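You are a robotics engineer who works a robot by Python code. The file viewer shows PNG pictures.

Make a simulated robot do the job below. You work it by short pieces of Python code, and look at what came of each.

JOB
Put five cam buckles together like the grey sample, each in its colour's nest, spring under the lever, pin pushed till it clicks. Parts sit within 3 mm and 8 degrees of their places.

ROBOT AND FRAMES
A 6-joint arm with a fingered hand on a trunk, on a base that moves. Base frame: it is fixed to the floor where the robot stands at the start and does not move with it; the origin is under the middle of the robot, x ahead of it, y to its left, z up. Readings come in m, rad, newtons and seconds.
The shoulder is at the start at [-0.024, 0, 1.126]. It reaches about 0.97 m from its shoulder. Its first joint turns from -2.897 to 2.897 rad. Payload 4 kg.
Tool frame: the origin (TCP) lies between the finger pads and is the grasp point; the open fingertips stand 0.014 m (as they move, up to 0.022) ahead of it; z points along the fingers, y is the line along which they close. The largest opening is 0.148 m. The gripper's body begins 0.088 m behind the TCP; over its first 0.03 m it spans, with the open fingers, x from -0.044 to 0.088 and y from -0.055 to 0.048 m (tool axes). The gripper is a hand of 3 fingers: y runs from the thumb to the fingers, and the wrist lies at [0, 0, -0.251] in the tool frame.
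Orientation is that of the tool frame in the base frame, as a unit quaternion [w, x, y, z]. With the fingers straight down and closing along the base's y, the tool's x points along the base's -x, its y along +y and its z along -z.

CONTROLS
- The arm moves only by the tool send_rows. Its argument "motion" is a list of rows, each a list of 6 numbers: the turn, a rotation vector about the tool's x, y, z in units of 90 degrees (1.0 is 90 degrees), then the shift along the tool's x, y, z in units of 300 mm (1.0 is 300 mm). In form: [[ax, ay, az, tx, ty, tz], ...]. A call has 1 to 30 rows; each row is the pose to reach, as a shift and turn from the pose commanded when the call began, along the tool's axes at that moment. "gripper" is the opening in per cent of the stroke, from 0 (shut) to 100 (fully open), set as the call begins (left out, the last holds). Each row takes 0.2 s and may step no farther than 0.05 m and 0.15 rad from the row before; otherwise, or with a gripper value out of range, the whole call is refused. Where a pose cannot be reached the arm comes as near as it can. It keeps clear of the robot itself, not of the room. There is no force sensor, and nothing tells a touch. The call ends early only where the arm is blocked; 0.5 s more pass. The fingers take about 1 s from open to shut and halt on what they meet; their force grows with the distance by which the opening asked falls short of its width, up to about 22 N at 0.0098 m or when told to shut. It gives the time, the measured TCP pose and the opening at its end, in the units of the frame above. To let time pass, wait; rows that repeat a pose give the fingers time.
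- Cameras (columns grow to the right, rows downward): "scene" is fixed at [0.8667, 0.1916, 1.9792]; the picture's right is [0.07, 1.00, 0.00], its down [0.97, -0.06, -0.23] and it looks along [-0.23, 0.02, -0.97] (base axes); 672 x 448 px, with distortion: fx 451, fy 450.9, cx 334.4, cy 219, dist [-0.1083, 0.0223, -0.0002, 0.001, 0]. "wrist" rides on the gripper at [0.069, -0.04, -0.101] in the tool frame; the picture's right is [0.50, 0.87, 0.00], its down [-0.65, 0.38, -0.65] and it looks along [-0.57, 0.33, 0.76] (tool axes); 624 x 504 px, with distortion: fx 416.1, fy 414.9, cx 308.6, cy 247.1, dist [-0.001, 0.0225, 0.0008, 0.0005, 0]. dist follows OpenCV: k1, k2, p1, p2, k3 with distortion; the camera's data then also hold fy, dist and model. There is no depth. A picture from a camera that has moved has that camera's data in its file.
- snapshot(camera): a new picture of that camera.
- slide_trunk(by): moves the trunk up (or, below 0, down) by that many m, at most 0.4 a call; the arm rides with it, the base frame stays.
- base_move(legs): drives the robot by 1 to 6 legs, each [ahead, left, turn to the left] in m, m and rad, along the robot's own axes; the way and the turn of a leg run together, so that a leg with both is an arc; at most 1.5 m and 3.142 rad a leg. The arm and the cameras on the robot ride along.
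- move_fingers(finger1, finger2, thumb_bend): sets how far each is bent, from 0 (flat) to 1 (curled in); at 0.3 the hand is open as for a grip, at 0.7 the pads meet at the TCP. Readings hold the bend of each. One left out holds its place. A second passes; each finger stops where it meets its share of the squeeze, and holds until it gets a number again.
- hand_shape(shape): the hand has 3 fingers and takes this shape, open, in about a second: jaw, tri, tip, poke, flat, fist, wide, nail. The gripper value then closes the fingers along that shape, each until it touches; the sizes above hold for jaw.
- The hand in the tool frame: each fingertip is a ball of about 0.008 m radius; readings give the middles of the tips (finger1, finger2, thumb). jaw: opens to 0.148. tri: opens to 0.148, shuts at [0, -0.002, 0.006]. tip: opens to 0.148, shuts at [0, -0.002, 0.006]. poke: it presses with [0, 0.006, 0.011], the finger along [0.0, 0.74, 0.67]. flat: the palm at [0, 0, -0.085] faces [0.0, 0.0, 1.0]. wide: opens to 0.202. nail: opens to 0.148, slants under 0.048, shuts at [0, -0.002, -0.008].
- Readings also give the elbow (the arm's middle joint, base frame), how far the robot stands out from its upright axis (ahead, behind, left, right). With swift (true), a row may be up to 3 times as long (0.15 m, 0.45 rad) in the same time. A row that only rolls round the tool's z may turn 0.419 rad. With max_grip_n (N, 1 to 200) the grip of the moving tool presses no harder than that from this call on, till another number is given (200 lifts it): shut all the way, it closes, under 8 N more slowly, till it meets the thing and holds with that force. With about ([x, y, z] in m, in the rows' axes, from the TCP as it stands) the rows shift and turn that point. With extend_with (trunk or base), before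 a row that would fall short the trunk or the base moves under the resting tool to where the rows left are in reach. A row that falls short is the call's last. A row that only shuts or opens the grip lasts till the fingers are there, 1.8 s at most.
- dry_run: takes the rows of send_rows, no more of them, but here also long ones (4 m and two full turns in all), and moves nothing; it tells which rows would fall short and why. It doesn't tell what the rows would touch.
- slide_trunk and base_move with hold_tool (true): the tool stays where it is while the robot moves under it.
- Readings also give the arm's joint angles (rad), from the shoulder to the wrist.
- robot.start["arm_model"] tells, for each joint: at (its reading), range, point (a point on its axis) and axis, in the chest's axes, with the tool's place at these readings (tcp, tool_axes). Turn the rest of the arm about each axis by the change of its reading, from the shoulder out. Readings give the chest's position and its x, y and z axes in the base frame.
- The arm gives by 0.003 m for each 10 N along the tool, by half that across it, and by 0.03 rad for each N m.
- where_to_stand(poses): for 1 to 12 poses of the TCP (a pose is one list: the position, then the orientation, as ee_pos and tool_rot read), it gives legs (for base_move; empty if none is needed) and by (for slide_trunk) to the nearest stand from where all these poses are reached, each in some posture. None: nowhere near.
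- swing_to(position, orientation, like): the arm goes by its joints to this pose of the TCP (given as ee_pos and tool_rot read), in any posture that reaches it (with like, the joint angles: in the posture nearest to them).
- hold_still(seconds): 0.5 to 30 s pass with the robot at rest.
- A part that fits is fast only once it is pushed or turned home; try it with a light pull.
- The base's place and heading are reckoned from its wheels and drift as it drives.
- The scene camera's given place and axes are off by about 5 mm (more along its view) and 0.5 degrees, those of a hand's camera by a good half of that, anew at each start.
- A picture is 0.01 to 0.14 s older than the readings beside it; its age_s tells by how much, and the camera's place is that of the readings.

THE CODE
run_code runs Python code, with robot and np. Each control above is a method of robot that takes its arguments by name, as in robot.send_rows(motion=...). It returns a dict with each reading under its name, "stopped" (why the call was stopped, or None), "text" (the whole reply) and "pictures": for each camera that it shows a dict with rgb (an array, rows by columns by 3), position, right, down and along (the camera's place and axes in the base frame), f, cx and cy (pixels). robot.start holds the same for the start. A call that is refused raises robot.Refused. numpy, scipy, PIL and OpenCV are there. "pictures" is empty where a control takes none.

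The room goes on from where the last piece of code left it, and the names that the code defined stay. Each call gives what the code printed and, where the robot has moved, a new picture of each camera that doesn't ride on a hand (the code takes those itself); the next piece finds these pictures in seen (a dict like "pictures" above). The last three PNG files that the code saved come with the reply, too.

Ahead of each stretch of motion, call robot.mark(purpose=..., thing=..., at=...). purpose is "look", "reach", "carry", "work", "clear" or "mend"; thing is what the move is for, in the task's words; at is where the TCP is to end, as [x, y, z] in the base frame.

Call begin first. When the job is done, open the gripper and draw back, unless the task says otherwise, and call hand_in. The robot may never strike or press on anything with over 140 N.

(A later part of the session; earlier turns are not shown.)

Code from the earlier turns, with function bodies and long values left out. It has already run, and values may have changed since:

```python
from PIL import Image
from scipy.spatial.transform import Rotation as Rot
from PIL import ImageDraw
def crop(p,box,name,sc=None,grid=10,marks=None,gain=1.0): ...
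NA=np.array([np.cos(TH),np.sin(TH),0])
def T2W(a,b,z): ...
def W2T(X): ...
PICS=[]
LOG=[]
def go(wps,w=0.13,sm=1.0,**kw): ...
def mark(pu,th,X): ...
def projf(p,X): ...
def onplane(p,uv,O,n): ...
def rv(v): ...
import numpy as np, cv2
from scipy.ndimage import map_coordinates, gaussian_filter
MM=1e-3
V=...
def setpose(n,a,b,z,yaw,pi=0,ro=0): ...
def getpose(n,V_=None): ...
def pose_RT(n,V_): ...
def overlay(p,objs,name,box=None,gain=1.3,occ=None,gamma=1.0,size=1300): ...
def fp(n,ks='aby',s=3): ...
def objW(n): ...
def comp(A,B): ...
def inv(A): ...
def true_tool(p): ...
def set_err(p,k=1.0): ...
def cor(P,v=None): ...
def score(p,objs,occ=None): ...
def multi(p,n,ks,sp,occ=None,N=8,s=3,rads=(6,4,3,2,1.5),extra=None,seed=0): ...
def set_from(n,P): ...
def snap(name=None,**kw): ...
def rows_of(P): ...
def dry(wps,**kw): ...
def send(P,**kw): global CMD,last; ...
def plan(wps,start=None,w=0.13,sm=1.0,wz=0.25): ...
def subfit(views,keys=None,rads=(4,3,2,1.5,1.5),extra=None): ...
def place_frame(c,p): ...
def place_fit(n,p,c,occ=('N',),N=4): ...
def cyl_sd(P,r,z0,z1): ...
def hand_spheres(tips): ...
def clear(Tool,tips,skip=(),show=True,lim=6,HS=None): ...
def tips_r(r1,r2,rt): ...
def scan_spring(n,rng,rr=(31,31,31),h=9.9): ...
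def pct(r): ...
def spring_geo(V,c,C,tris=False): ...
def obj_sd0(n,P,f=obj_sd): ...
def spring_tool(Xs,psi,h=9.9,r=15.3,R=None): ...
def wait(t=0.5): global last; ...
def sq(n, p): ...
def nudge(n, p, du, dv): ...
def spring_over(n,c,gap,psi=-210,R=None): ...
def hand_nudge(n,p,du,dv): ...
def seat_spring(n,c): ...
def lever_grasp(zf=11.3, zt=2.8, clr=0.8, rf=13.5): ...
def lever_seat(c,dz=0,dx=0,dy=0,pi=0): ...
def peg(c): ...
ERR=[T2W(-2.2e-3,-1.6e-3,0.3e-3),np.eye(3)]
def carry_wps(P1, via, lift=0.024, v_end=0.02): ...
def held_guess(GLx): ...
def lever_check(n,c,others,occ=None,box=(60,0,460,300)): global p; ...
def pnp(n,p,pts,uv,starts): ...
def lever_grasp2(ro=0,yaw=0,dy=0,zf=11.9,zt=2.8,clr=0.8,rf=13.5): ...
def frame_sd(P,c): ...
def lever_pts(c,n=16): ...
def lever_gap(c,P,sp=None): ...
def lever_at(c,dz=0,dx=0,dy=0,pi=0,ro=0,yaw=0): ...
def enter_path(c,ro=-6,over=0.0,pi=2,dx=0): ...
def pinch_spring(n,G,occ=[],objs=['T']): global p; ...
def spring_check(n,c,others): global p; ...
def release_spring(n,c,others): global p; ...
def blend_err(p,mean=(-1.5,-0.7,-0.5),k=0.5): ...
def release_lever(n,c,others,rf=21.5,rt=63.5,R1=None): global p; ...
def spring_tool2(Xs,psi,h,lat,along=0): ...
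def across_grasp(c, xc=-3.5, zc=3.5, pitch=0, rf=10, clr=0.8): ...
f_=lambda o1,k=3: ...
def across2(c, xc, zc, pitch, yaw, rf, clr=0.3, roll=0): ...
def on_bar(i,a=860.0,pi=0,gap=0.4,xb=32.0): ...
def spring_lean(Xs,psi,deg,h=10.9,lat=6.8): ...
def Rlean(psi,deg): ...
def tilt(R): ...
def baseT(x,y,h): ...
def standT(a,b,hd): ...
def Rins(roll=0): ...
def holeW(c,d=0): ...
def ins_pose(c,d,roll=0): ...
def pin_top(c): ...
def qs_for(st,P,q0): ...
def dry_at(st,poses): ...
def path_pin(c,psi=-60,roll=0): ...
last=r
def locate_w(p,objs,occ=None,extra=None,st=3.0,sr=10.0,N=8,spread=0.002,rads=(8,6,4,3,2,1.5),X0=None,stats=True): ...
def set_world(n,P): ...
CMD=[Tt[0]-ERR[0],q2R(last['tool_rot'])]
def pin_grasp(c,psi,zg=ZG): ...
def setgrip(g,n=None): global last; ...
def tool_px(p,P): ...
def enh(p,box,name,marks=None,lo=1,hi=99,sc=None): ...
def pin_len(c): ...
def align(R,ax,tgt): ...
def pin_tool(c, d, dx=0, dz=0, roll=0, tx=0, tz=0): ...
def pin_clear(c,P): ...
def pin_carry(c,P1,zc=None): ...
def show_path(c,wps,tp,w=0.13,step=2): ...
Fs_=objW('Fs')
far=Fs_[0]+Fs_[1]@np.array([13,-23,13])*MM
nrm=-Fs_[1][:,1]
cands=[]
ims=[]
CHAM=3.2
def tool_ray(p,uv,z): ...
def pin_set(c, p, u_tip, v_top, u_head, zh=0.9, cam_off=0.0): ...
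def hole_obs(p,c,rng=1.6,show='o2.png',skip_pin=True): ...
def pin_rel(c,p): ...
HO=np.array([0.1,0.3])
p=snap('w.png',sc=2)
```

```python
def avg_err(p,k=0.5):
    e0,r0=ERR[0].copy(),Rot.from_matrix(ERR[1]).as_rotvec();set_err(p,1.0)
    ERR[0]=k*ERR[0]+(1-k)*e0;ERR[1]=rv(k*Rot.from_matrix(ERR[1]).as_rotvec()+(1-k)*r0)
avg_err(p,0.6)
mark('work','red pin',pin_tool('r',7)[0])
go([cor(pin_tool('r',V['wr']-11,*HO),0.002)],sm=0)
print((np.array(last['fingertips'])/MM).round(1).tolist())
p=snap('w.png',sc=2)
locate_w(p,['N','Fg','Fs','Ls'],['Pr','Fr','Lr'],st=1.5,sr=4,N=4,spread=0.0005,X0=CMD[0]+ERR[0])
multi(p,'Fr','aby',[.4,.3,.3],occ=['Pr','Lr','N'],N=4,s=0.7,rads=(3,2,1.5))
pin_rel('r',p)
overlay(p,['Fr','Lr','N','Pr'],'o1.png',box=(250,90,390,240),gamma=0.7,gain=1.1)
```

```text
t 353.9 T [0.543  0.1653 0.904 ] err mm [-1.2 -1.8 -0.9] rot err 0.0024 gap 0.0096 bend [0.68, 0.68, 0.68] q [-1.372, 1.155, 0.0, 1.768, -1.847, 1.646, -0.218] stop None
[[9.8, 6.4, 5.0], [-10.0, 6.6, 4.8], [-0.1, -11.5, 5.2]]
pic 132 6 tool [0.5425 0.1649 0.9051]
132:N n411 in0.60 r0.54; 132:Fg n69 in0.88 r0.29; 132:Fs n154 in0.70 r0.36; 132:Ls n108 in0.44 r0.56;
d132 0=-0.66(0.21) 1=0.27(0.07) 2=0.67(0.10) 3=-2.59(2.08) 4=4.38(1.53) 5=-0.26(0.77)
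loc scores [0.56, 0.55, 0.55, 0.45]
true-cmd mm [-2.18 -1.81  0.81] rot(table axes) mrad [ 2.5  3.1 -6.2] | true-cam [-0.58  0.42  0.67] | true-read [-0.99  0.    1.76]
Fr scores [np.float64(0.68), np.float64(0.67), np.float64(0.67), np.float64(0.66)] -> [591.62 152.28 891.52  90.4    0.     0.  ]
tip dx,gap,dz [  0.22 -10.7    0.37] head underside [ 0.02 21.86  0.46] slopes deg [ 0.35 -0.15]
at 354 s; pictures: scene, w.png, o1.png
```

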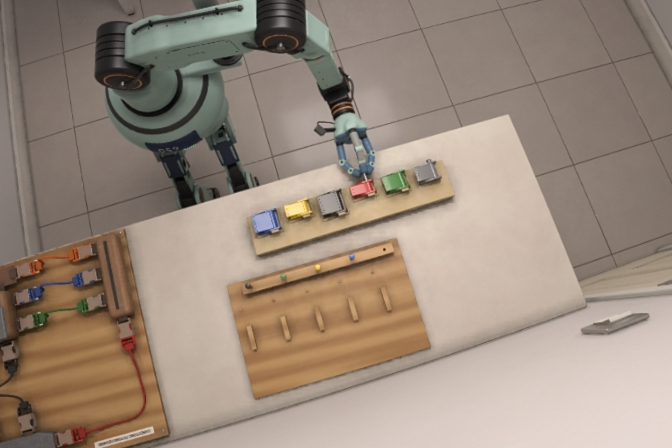

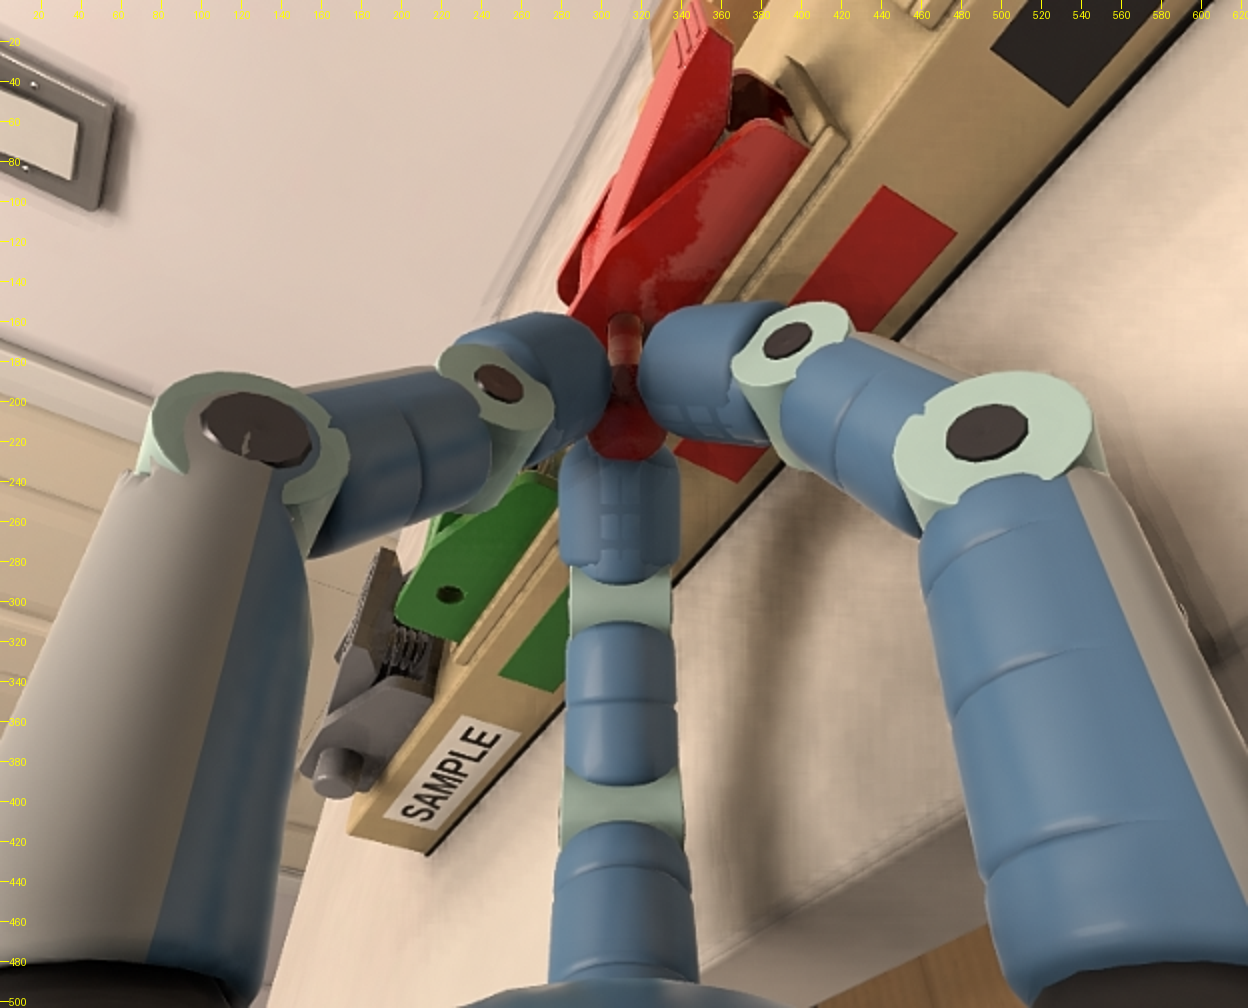

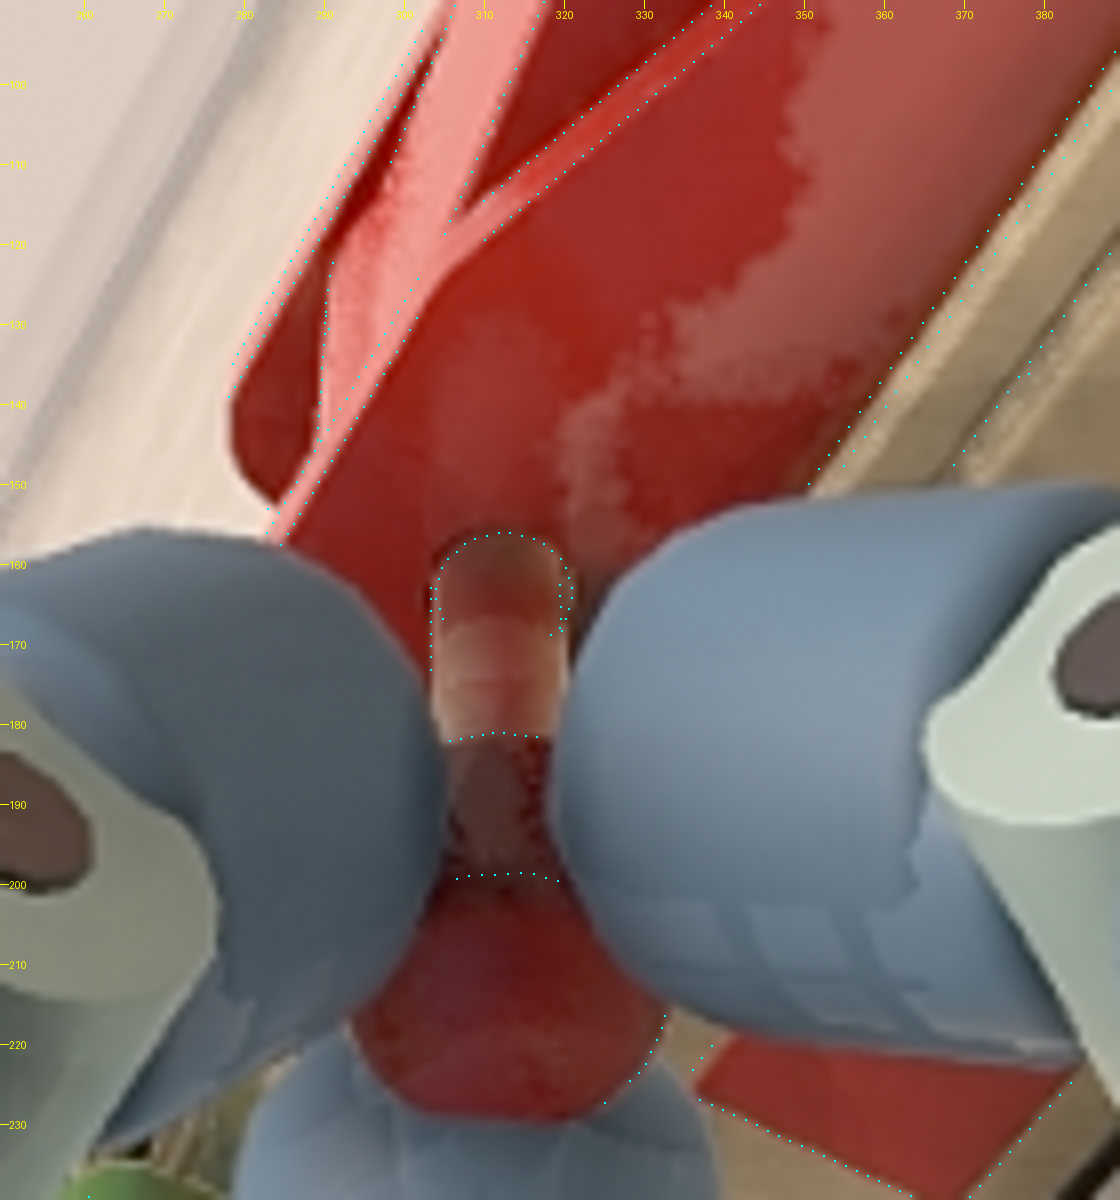

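```python
avg_err(p,0.4)
go([cor(pin_tool('r',6.5,*HO),0.003)],sm=0)
print((np.array(last['fingertips'])/MM).round(1).tolist())
p=snap('w.png',sc=2)
locate_w(p,['N','Fg','Fs','Ls'],['Pr','Fr','Lr'],st=1.5,sr=4,N=4,spread=0.0005,X0=CMD[0]+ERR[0])
multi(p,'Fr','aby',[.4,.3,.3],occ=['Pr','Lr','N'],N=4,s=0.7,rads=(3,2,1.5))
pin_rel('r',p)
overlay(p,['Fr','Lr','N','Pr'],'o1.png',box=(250,90,390,240),gamma=0.7,gain=1.1)
```

```text
t 355.3 T [0.5539 0.1665 0.9044] err mm [-5.4 -0.8 -0.5] rot err 0.0032 gap 0.0099 bend [0.68, 0.68, 0.68] q [-1.346, 1.154, 0.0, 1.758, -1.873, 1.637, -0.229] stop None
[[9.8, 6.4, 5.0], [-10.0, 6.6, 4.8], [0.4, -11.0, 4.7]]
pic 133 6 tool [0.5527 0.1659 0.9052]
133:N n428 in0.59 r0.49; 133:Fg n117 in0.84 r0.31; 133:Fs n155 in0.74 r0.36; 133:Ls n109 in0.40 r0.56;
d133 0=1.81(0.18) 1=0.09(0.06) 2=0.30(0.09) 3=-0.96(1.82) 4=-0.04(1.40) 5=-0.08(0.70)
loc scores [0.56, 0.48, 0.35, 0.34]
true-cmd mm [-4.78 -1.77  0.67] rot(table axes) mrad [1.7 2.  1.3] | true-cam [ 1.78 -0.33  0.3 ] | true-read [ 0.6  -1.    1.14]
Fr scores [np.float64(0.73), np.float64(0.72), np.float64(0.72), np.float64(0.7)] -> [592.72 152.29 891.52  90.68   0.     0.  ]
tip dx,gap,dz [  0.44 -22.24   0.26] head underside [ 0.29 10.32  0.27] slopes deg [ 0.27 -0.02]
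at 355 s; pictures: scene, w.png, o1.png
```

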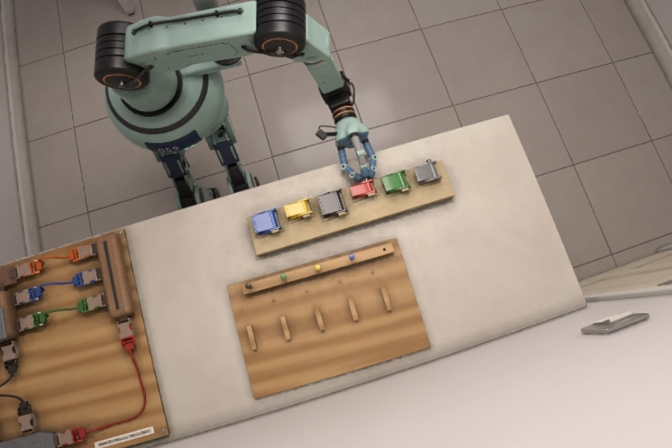

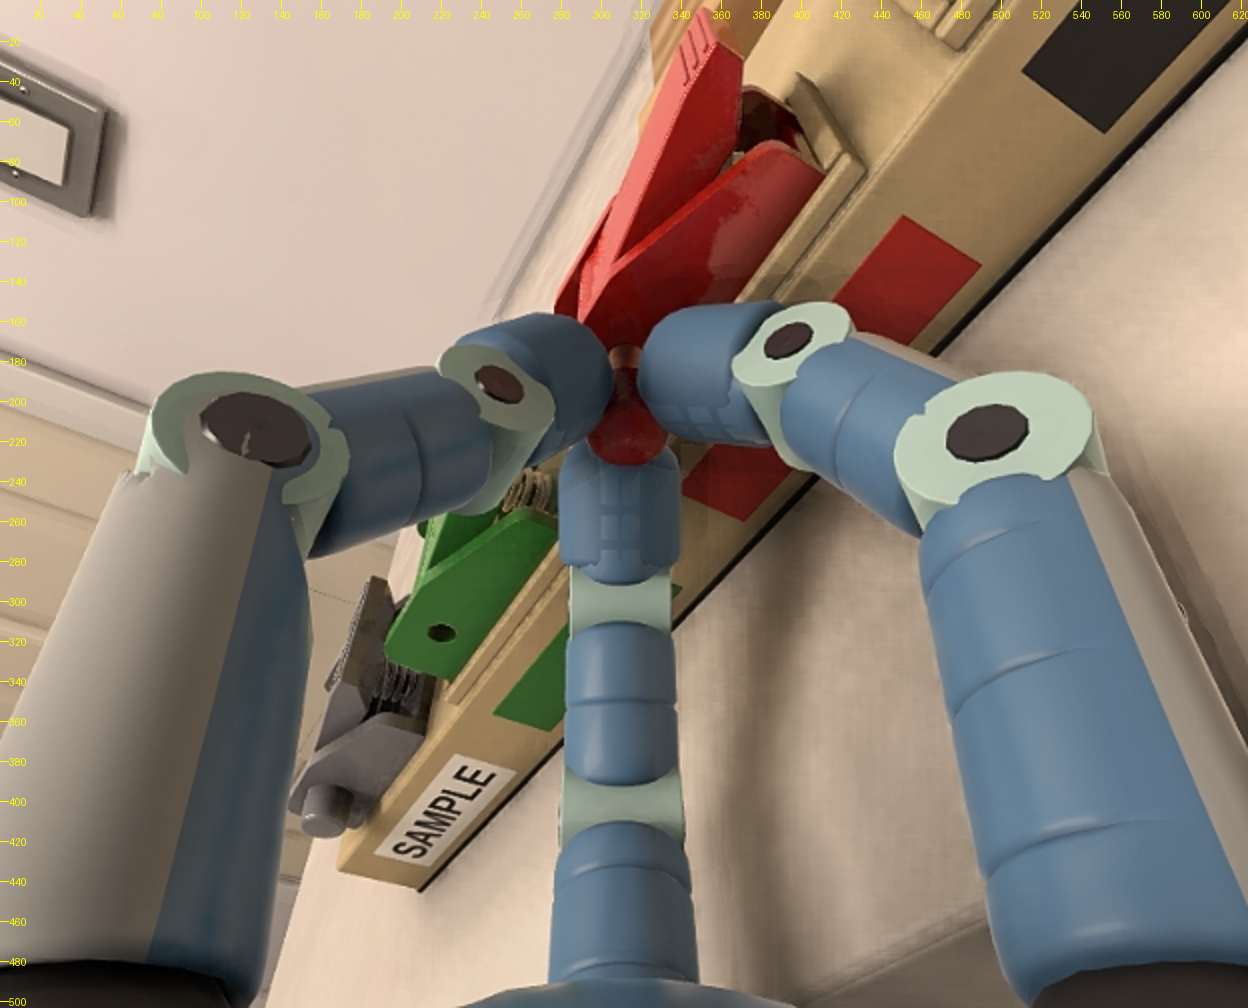

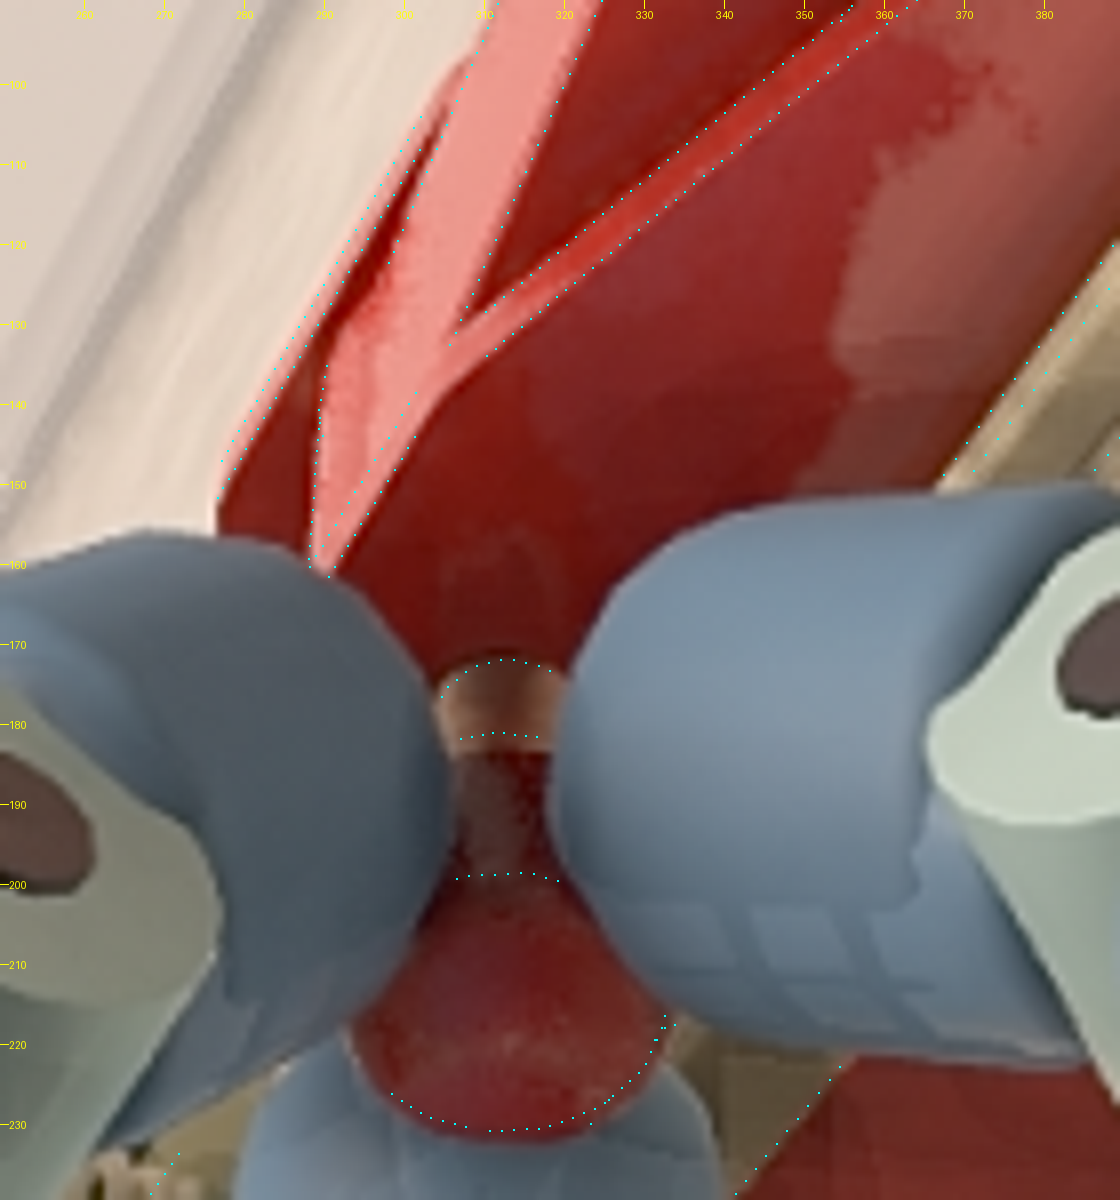

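```python
def push_tool(c,d,zc=12.5,off=(0.45,0.8)):
    F=objW('F'+c);R=align(Rins(0),np.array([0,0,1.]),-F[1][:,1])
    top=F[0]+F[1]@np.array([13+HO[0],V['w'+c]/2+d+V['phh'],12.95+HO[1]])*MM
    return top-R@np.array([*off,zc])*MM,R
def pin_place(c,d):
    F=objW('F'+c);set_world('P'+c,(F[0]+F[1]@np.array([13+HO[0],V['w'+c]/2+d+V['phh'],12.95+HO[1]])*MM,F[1]@Rot.from_euler('x',-90,degrees=True).as_matrix()))
def pin_gap(c,p,d0,occ=None,lo=-1.0,hi=4.0,show='o1.png',box=(255,110,375,250)):
    res=[]
    for d in np.arange(d0+lo,d0+hi+.01,0.25):
        pin_place(c,d);res.append((round(float(score(p,['P'+c],['F'+c])),2),float(d)))
    res.sort(reverse=True);pin_place(c,res[0][1]);print('head gap candidates',res[:5])
    overlay(p,['F'+c,'L'+c,'N','P'+c],show,box=box,gamma=0.65,gain=1.1);return res[0][1]
mark('work','red pin',push_tool('r',0)[0])
Pb_=cor(push_tool('r',11+5))
go([(CMD[0]-NA*0.003,CMD[1],0.003)],sm=0,gripper=pct(18),max_grip_n=30)
print((np.array(last['fingertips'])/MM).round(1).tolist())
pin_place('r',11)
go([Pb_+(0.007,)],sm=0)
p=snap('w.png',sc=2)
locate_w(p,['N','Fg','Fs','Ls'],['Pr','Fr','Lr'],st=1.5,sr=4,N=4,spread=0.0005,X0=CMD[0]+ERR[0])
multi(p,'Fr','aby',[.4,.3,.3],occ=['Pr','Lr','N'],N=4,s=0.7,rads=(3,2,1.5))
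pin_gap('r',p,11,lo=-3,hi=3)
```

```text
t 355.9 T [0.5559 0.1662 0.9054] err mm [-0.4 -1.1  0.5] rot err 0.0032 gap 0.0138 bend [0.67, 0.67, 0.67] q [-1.347, 1.154, 0.0, 1.758, -1.871, 1.637, -0.229] stop None
[[13.1, 6.9, 4.5], [-11.3, 7.0, 4.5], [0.2, -12.9, 5.2]]
t 356.9 T [0.5385 0.1658 0.9032] err mm [-0.7 -1.1 -1.7] rot err 0.0052 gap 0.0213 bend [0.65, 0.65, 0.64] q [-1.379, 1.152, 0.0, 1.782, -1.85, 1.648, -0.208] stop None
pic 134 6 tool [0.5383 0.1644 0.9044]
134:N n467 in0.60 r0.51; 134:Fg n140 in0.79 r0.32; 134:Fs n152 in0.70 r0.38; 134:Ls n107 in0.35 r0.63;
d134 0=-0.09(0.18) 1=0.15(0.07) 2=1.09(0.10) 3=-3.41(1.86) 4=3.31(1.37) 5=0.45(0.71)
loc scores [0.56, 0.55, 0.54, 0.4]
true-cmd mm [-0.99 -2.33  0.64] rot(table axes) mrad [ 5.3  3.1 -1.4] | true-cam [-0.05  0.17  1.09] | true-read [-0.29 -1.25  2.31]
Fr scores [np.float64(0.64), np.float64(0.63), np.float64(0.63), np.float64(0.62)] -> [591.79 152.2  891.52  90.67   0.     0.  ]
head gap candidates [(0.56, 10.75), (0.53, 11.0), (0.53, 10.5), (0.48, 11.25), (0.48, 10.25)]
at 357 s; pictures: scene, w.png, o1.png
```

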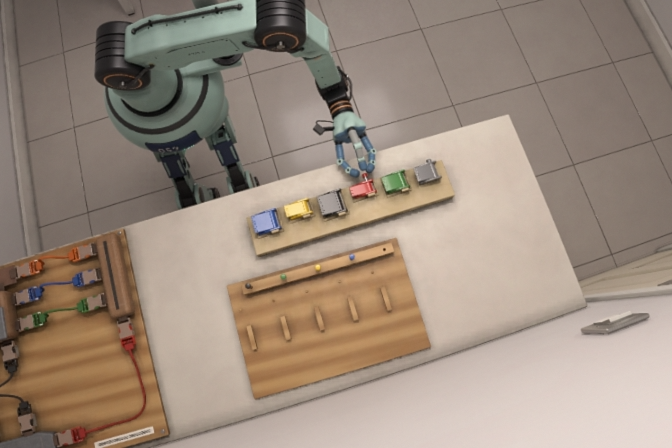

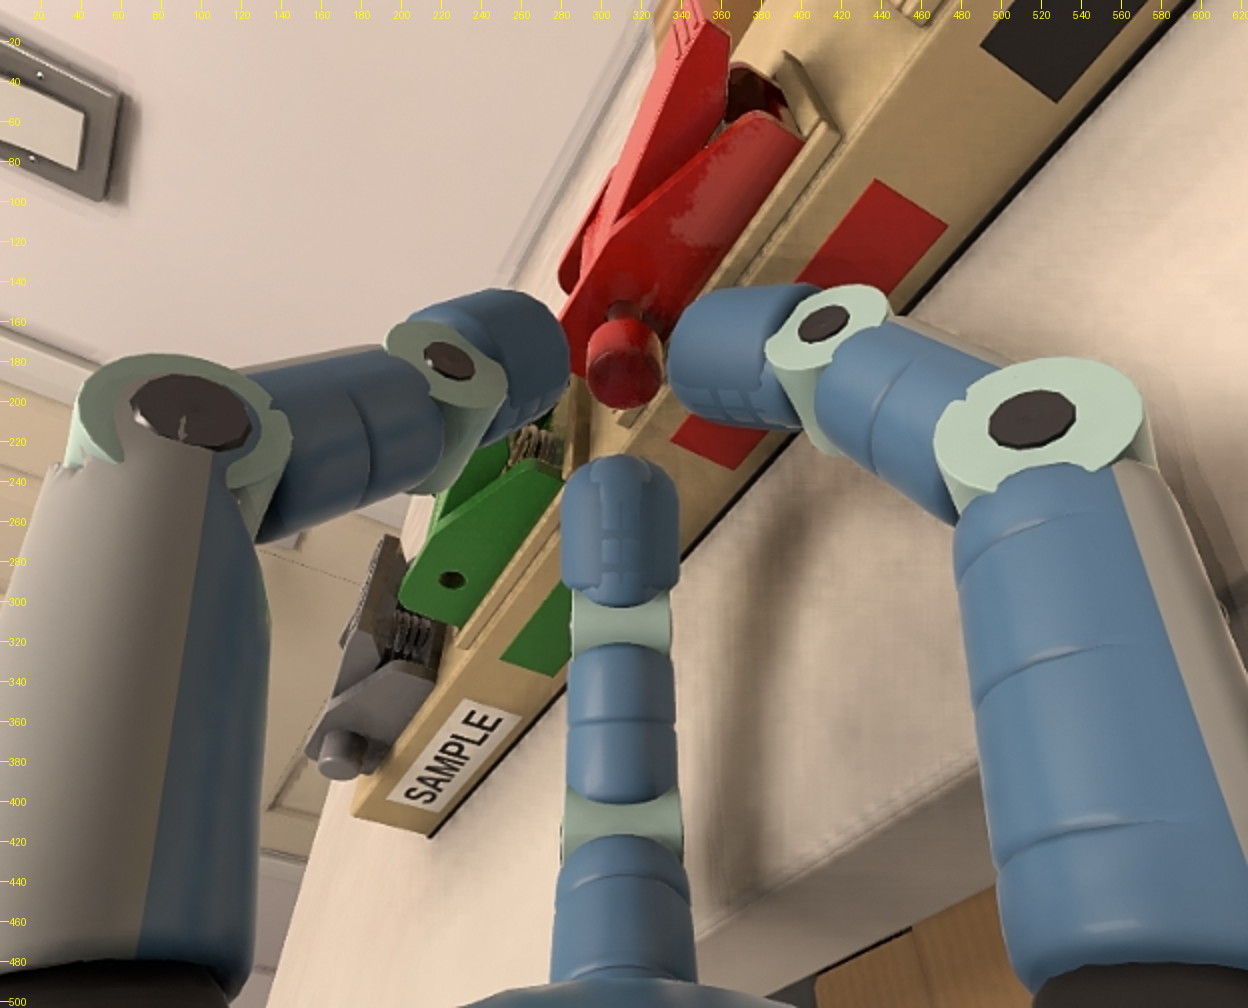

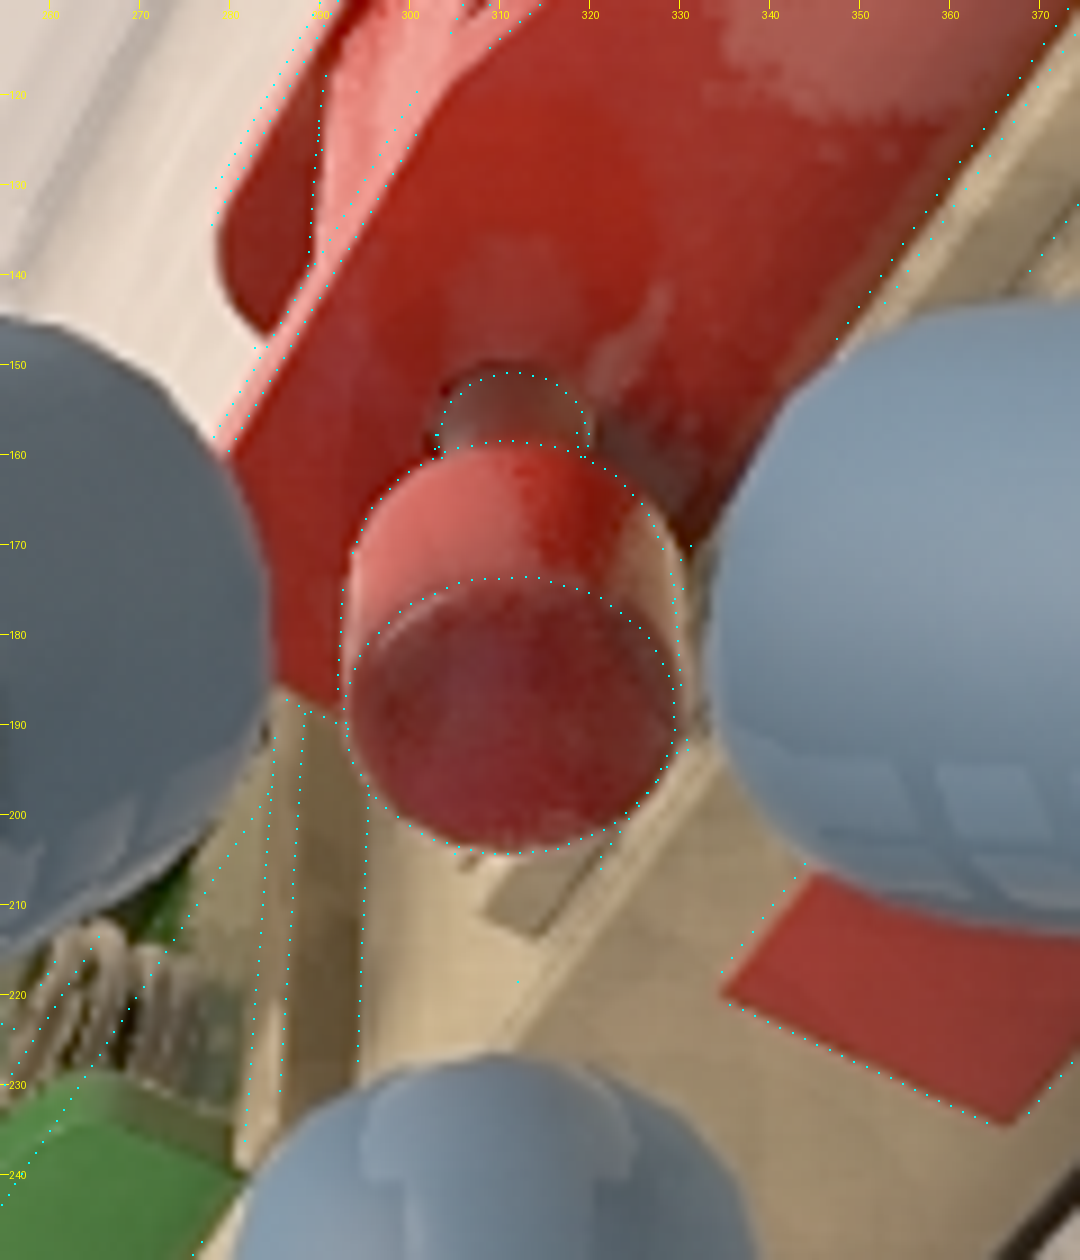

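```python
avg_err(p,0.4)
setgrip(0,30)
go([cor(push_tool('r',11),0.003),cor(push_tool('r',1.0),0.002)],sm=0)
print((np.array(last['fingertips'])/MM).round(1).tolist())
p=snap('w.png',sc=2)
locate_w(p,['N','Fg','Fs','Ls'],['Pr','Fr','Lr'],st=2,sr=4,N=4,spread=0.001)
multi(p,'Fr','aby',[.4,.3,.3],occ=['Pr','Lr','N'],N=4,s=0.7,rads=(3,2,1.5))
print('TCP to wall',(holeW('r')-true_tool(p)[0])@NA/MM)
crop(p,(255,110,375,250),'o1.png',gain=1.5)
```

```text
t 358.4 T [0.5387 0.1661 0.9031] err mm [-0.5 -0.8 -1.8] rot err 0.0054 gap 0.0 bend [0.71, 0.71, 0.7] q [-1.379, 1.154, 0.0, 1.78, -1.85, 1.648, -0.208] stop None
[[5.2, 2.9, 6.4], [-4.8, 3.1, 5.4], [0.3, -6.1, 5.0]]
t 360.1 T [0.5482 0.1668 0.9029] err mm [-4.7 -0.5 -2. ] rot err 0.0029 gap 0.0 bend [0.71, 0.72, 0.71] q [-1.358, 1.154, 0.0, 1.766, -1.866, 1.641, -0.225] stop None
[[4.7, 2.3, 5.1], [-3.8, 1.9, 5.8], [0.3, -4.9, 5.0]]
pic 135 6 tool [0.548  0.1646 0.9038]
135:N n435 in0.57 r0.45; 135:Fg n49 in0.82 r0.41; 135:Fs n117 in0.73 r0.30; 135:Ls n63 in0.44 r0.56;
d135 0=0.16(0.17) 1=1.09(0.05) 2=0.99(0.09) 3=-3.45(2.30) 4=-0.81(1.43) 5=2.44(0.75)
loc scores [0.58, 0.57, 0.52, 0.42]
true-cmd mm [-4.49 -1.59 -0.1 ] rot(table axes) mrad [ 3.1  6.  -0.9] | true-cam [0.41 1.02 0.99] | true-read [ 0.2  -1.11  1.9 ]
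Fr scores [np.float64(0.6), np.float64(0.6), np.float64(0.59), np.float64(0.59)] -> [590.68 152.16 891.52  90.98   0.     0.  ]
TCP to wall 25.604787816001892
at 360 s; pictures: scene, w.png, o1.png
```

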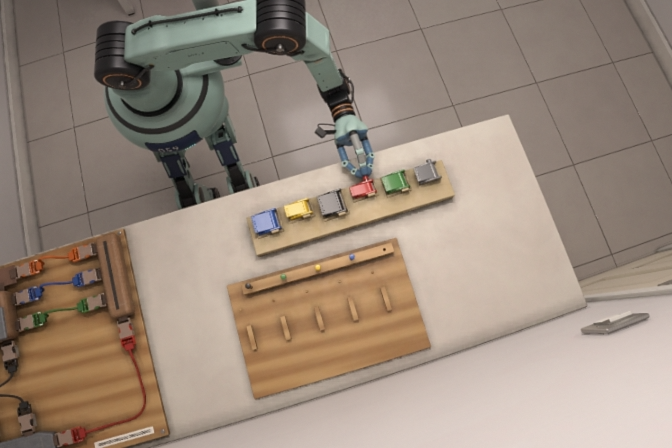

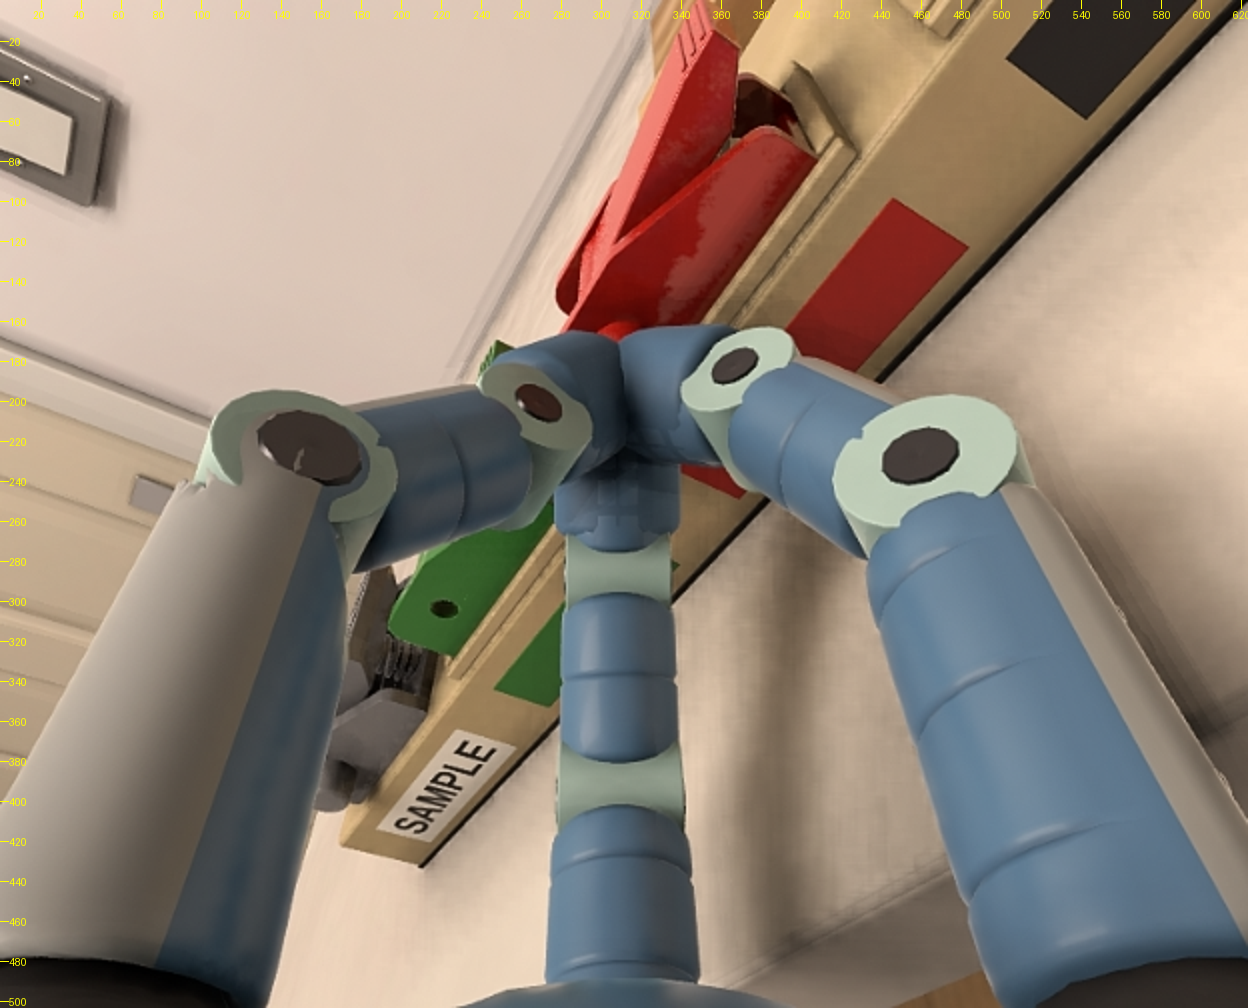

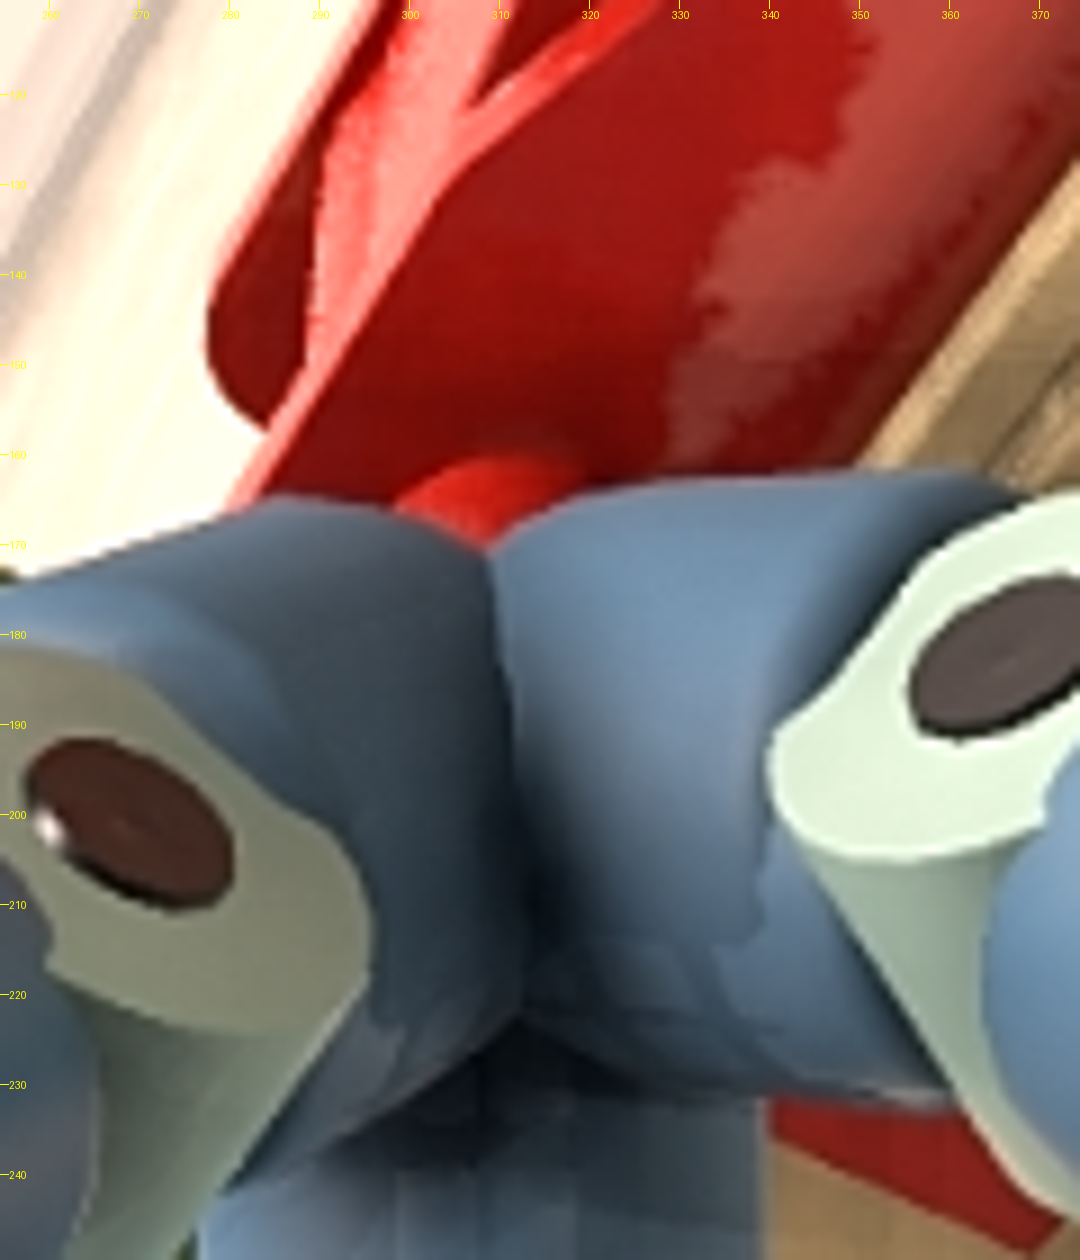

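```python
setpose('Fr',592.4,152.25,891.52,90.6,0,0)
def head_top_v(c,p,d):
    pin_place(c,d);t,R=objW('P'+c);an=np.linspace(0,2*np.pi,90)
    return max(0,min(projf(p,t+np.c_[r*np.cos(an),r*np.sin(an),np.full(90,z)]*MM@R.T)[:,1].min() for r,z in ((6.47,-9.19),(6.25,-10.09))))
print([(d,round(head_top_v('r',p,d),1)) for d in (0,2,4,6,8)])
go([cor(push_tool('r',-7.0),0.002)],sm=0)
print((np.array(last['fingertips'])/MM).round(1).tolist())
p=snap('w.png',sc=2)
locate_w(p,['N','Fg','Fs','Ls','Fr'],['Pr','Lr'],st=2,sr=4,N=4,spread=0.001)
print('TCP to wall',(holeW('r')-true_tool(p)[0])@NA/MM)
print([(d,round(head_top_v('r',p,d),1)) for d in (0,1,2,4)])
crop(p,(255,110,375,250),'o1.png',gain=1.5)
```

```text
[(0, np.float64(153.7)), (2, np.float64(156.6)), (4, np.float64(159.6)), (6, np.float64(162.6)), (8, np.float64(165.7))]
t 361.5 T [0.5555 0.1659 0.9025] err mm [-6.  -1.5 -2.4] rot err 0.004 gap 0.0 bend [0.72, 0.72, 0.71] q [-1.344, 1.152, 0.0, 1.761, -1.881, 1.634, -0.23] stop None
[[4.7, 2.3, 5.1], [-3.7, 1.1, 5.3], [0.3, -4.9, 5.0]]
pic 136 2 tool [0.5559 0.1659 0.9039]
136:N n435 in0.64 r0.49; 136:Fg n66 in0.94 r0.24; 136:Fs n112 in0.72 r0.31; 136:Ls n68 in0.46 r0.53; 136:Fr n178 in0.84 r0.33;
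d136 0=-3.80(0.12) 1=-1.25(0.05) 2=1.94(0.07) 3=-3.86(1.64) 4=0.56(1.09) 5=-2.32(0.58)
loc scores [0.62, 0.54, 0.49, 0.49]
true-cmd mm [-9.57 -1.82  0.9 ] rot(table axes) mrad [-3.   6.8 -0.2] | true-cam [-3.98 -0.34  1.94] | true-read [-3.57 -0.34  3.29]
TCP to wall 23.872058569532616
[(0, np.float64(160.4)), (1, np.float64(161.9)), (2, np.float64(163.4)), (4, np.float64(166.5))]
at 362 s; pictures: scene, w.png, o1.png
```

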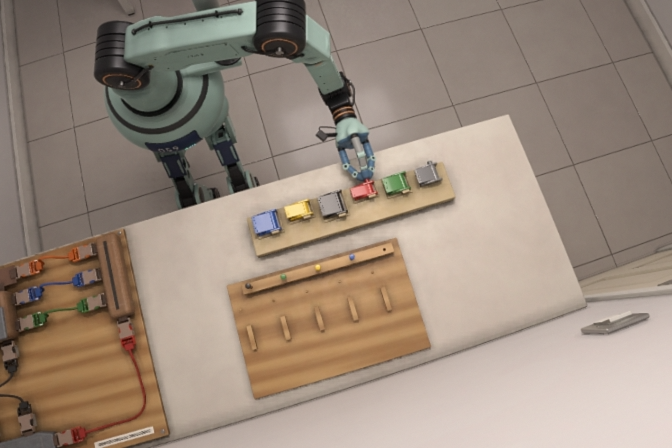

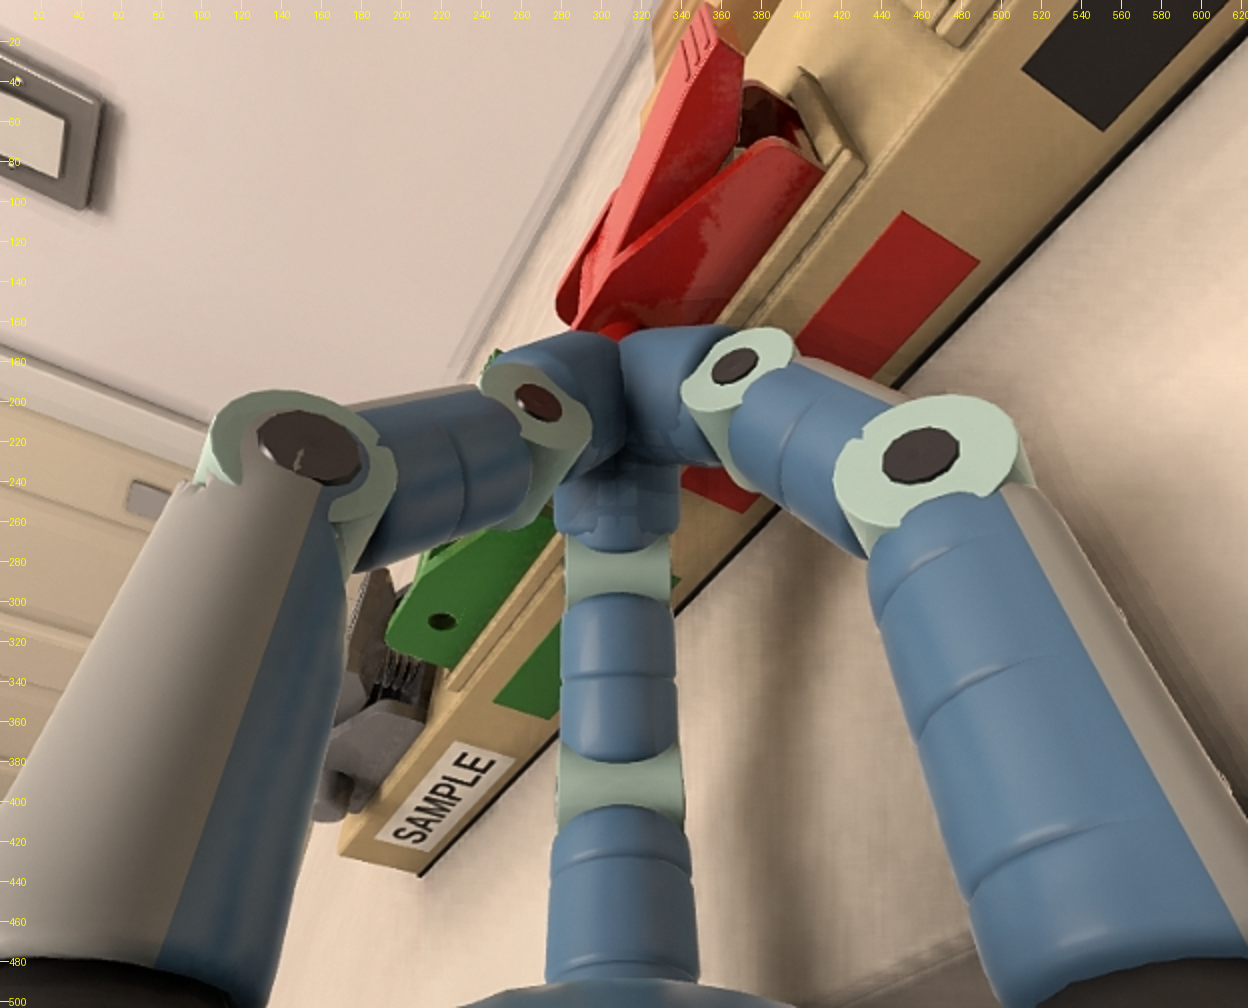

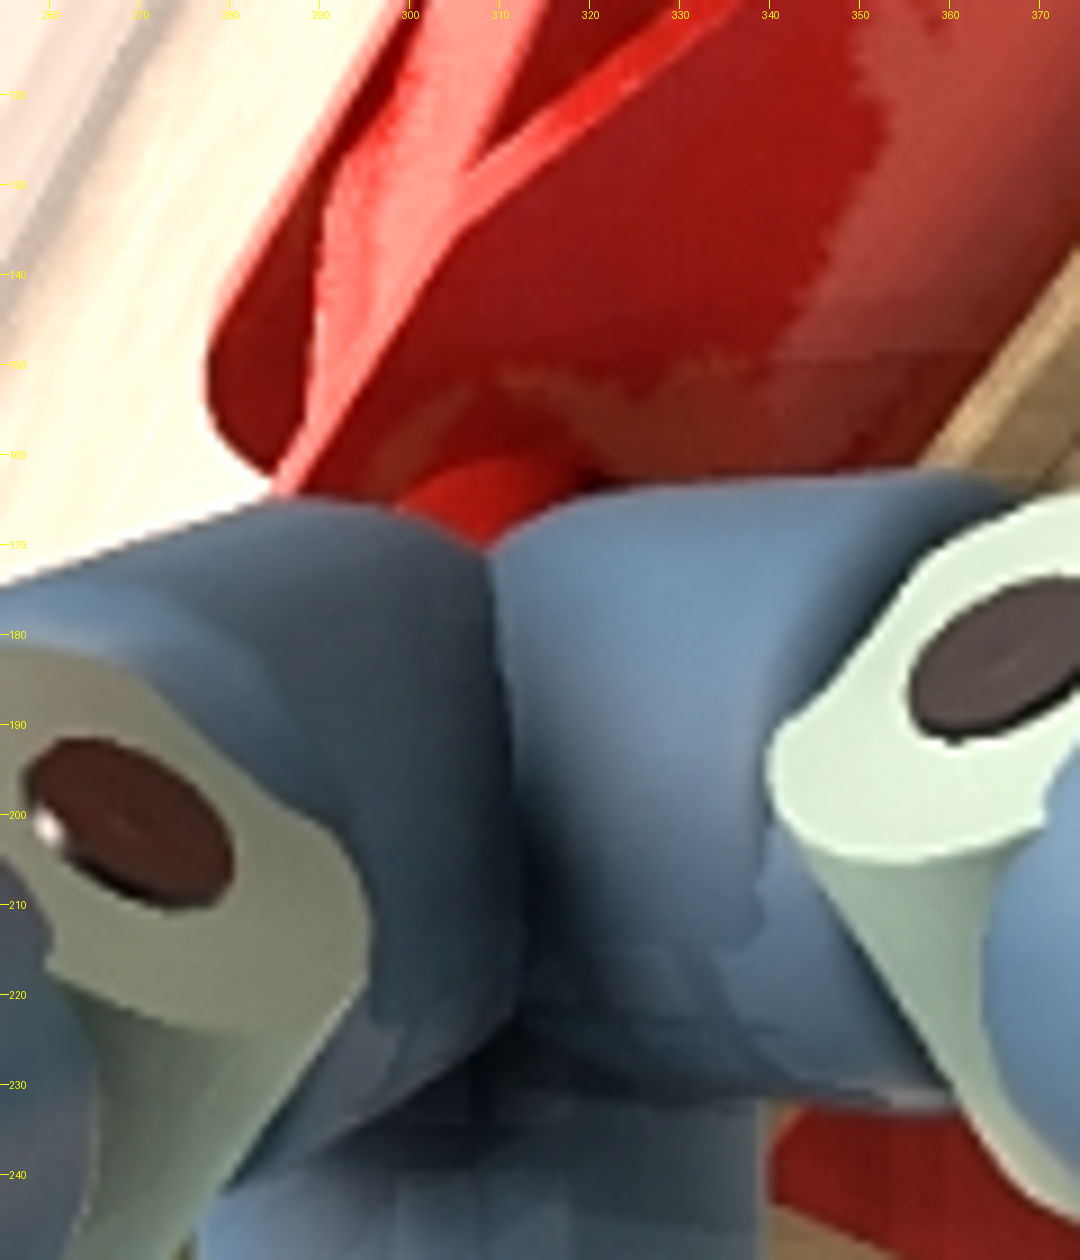

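```python
sc_before=[r_['pictures']['scene']['rgb'] for r_ in LOG[-12:] if r_.get('pictures') and 'scene' in r_['pictures']]
print(len(sc_before))
ONSTRIP=['N','Fs','Ls']+[k+c for k in 'FL' for c in 'bykrg']+['S1','S2','S3','S4','S5']
def move_strip(D,extra=()):
    for n in ONSTRIP+list(extra):
        if n+'.held' in V: continue
        set_world(n,comp(D,objW(n)))
Xr=true_tool(p)[0];Xa=p['X']+T2W(-0.1e-3,0.3e-3,0.9e-3)
print('strip shift at red',W2T(Xa-Xr)/MM)
Pq=(CMD[0]-NA*0.0105,CMD[1])
go([Pq+(0.004,)],sm=0,gripper=pct(19.5))
print((np.array(last['fingertips'])/MM).round(1).tolist())
p=snap('w.png',sc=2)
scn=np.mean([robot.snapshot(camera='scene')['pictures']['scene']['rgb'].astype(np.float32) for i in range(4)],0)
print([(n,V.get(n+'.on')) for n in ONSTRIP if n+'.on' in V],getpose('N'))
```

```text
0
strip shift at red [ 3.8837  0.6369 -1.037 ]
t 362.7 T [0.5483 0.1664 0.9039] err mm [-2.7 -1.  -1. ] rot err 0.002 gap 0.0229 bend [0.64, 0.64, 0.64] q [-1.358, 1.154, 0.0, 1.765, -1.866, 1.639, -0.227] stop None
[[17.4, 9.3, 6.5], [-17.1, 8.4, 5.7], [0.0, -18.5, 6.4]]
pic 137 6 tool [0.5487 0.1674 0.9058]
[] [ 573.2605 -148.8467  891.5219   90.3334    0.        0.    ]
at 363 s; pictures: scene, w.png
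```

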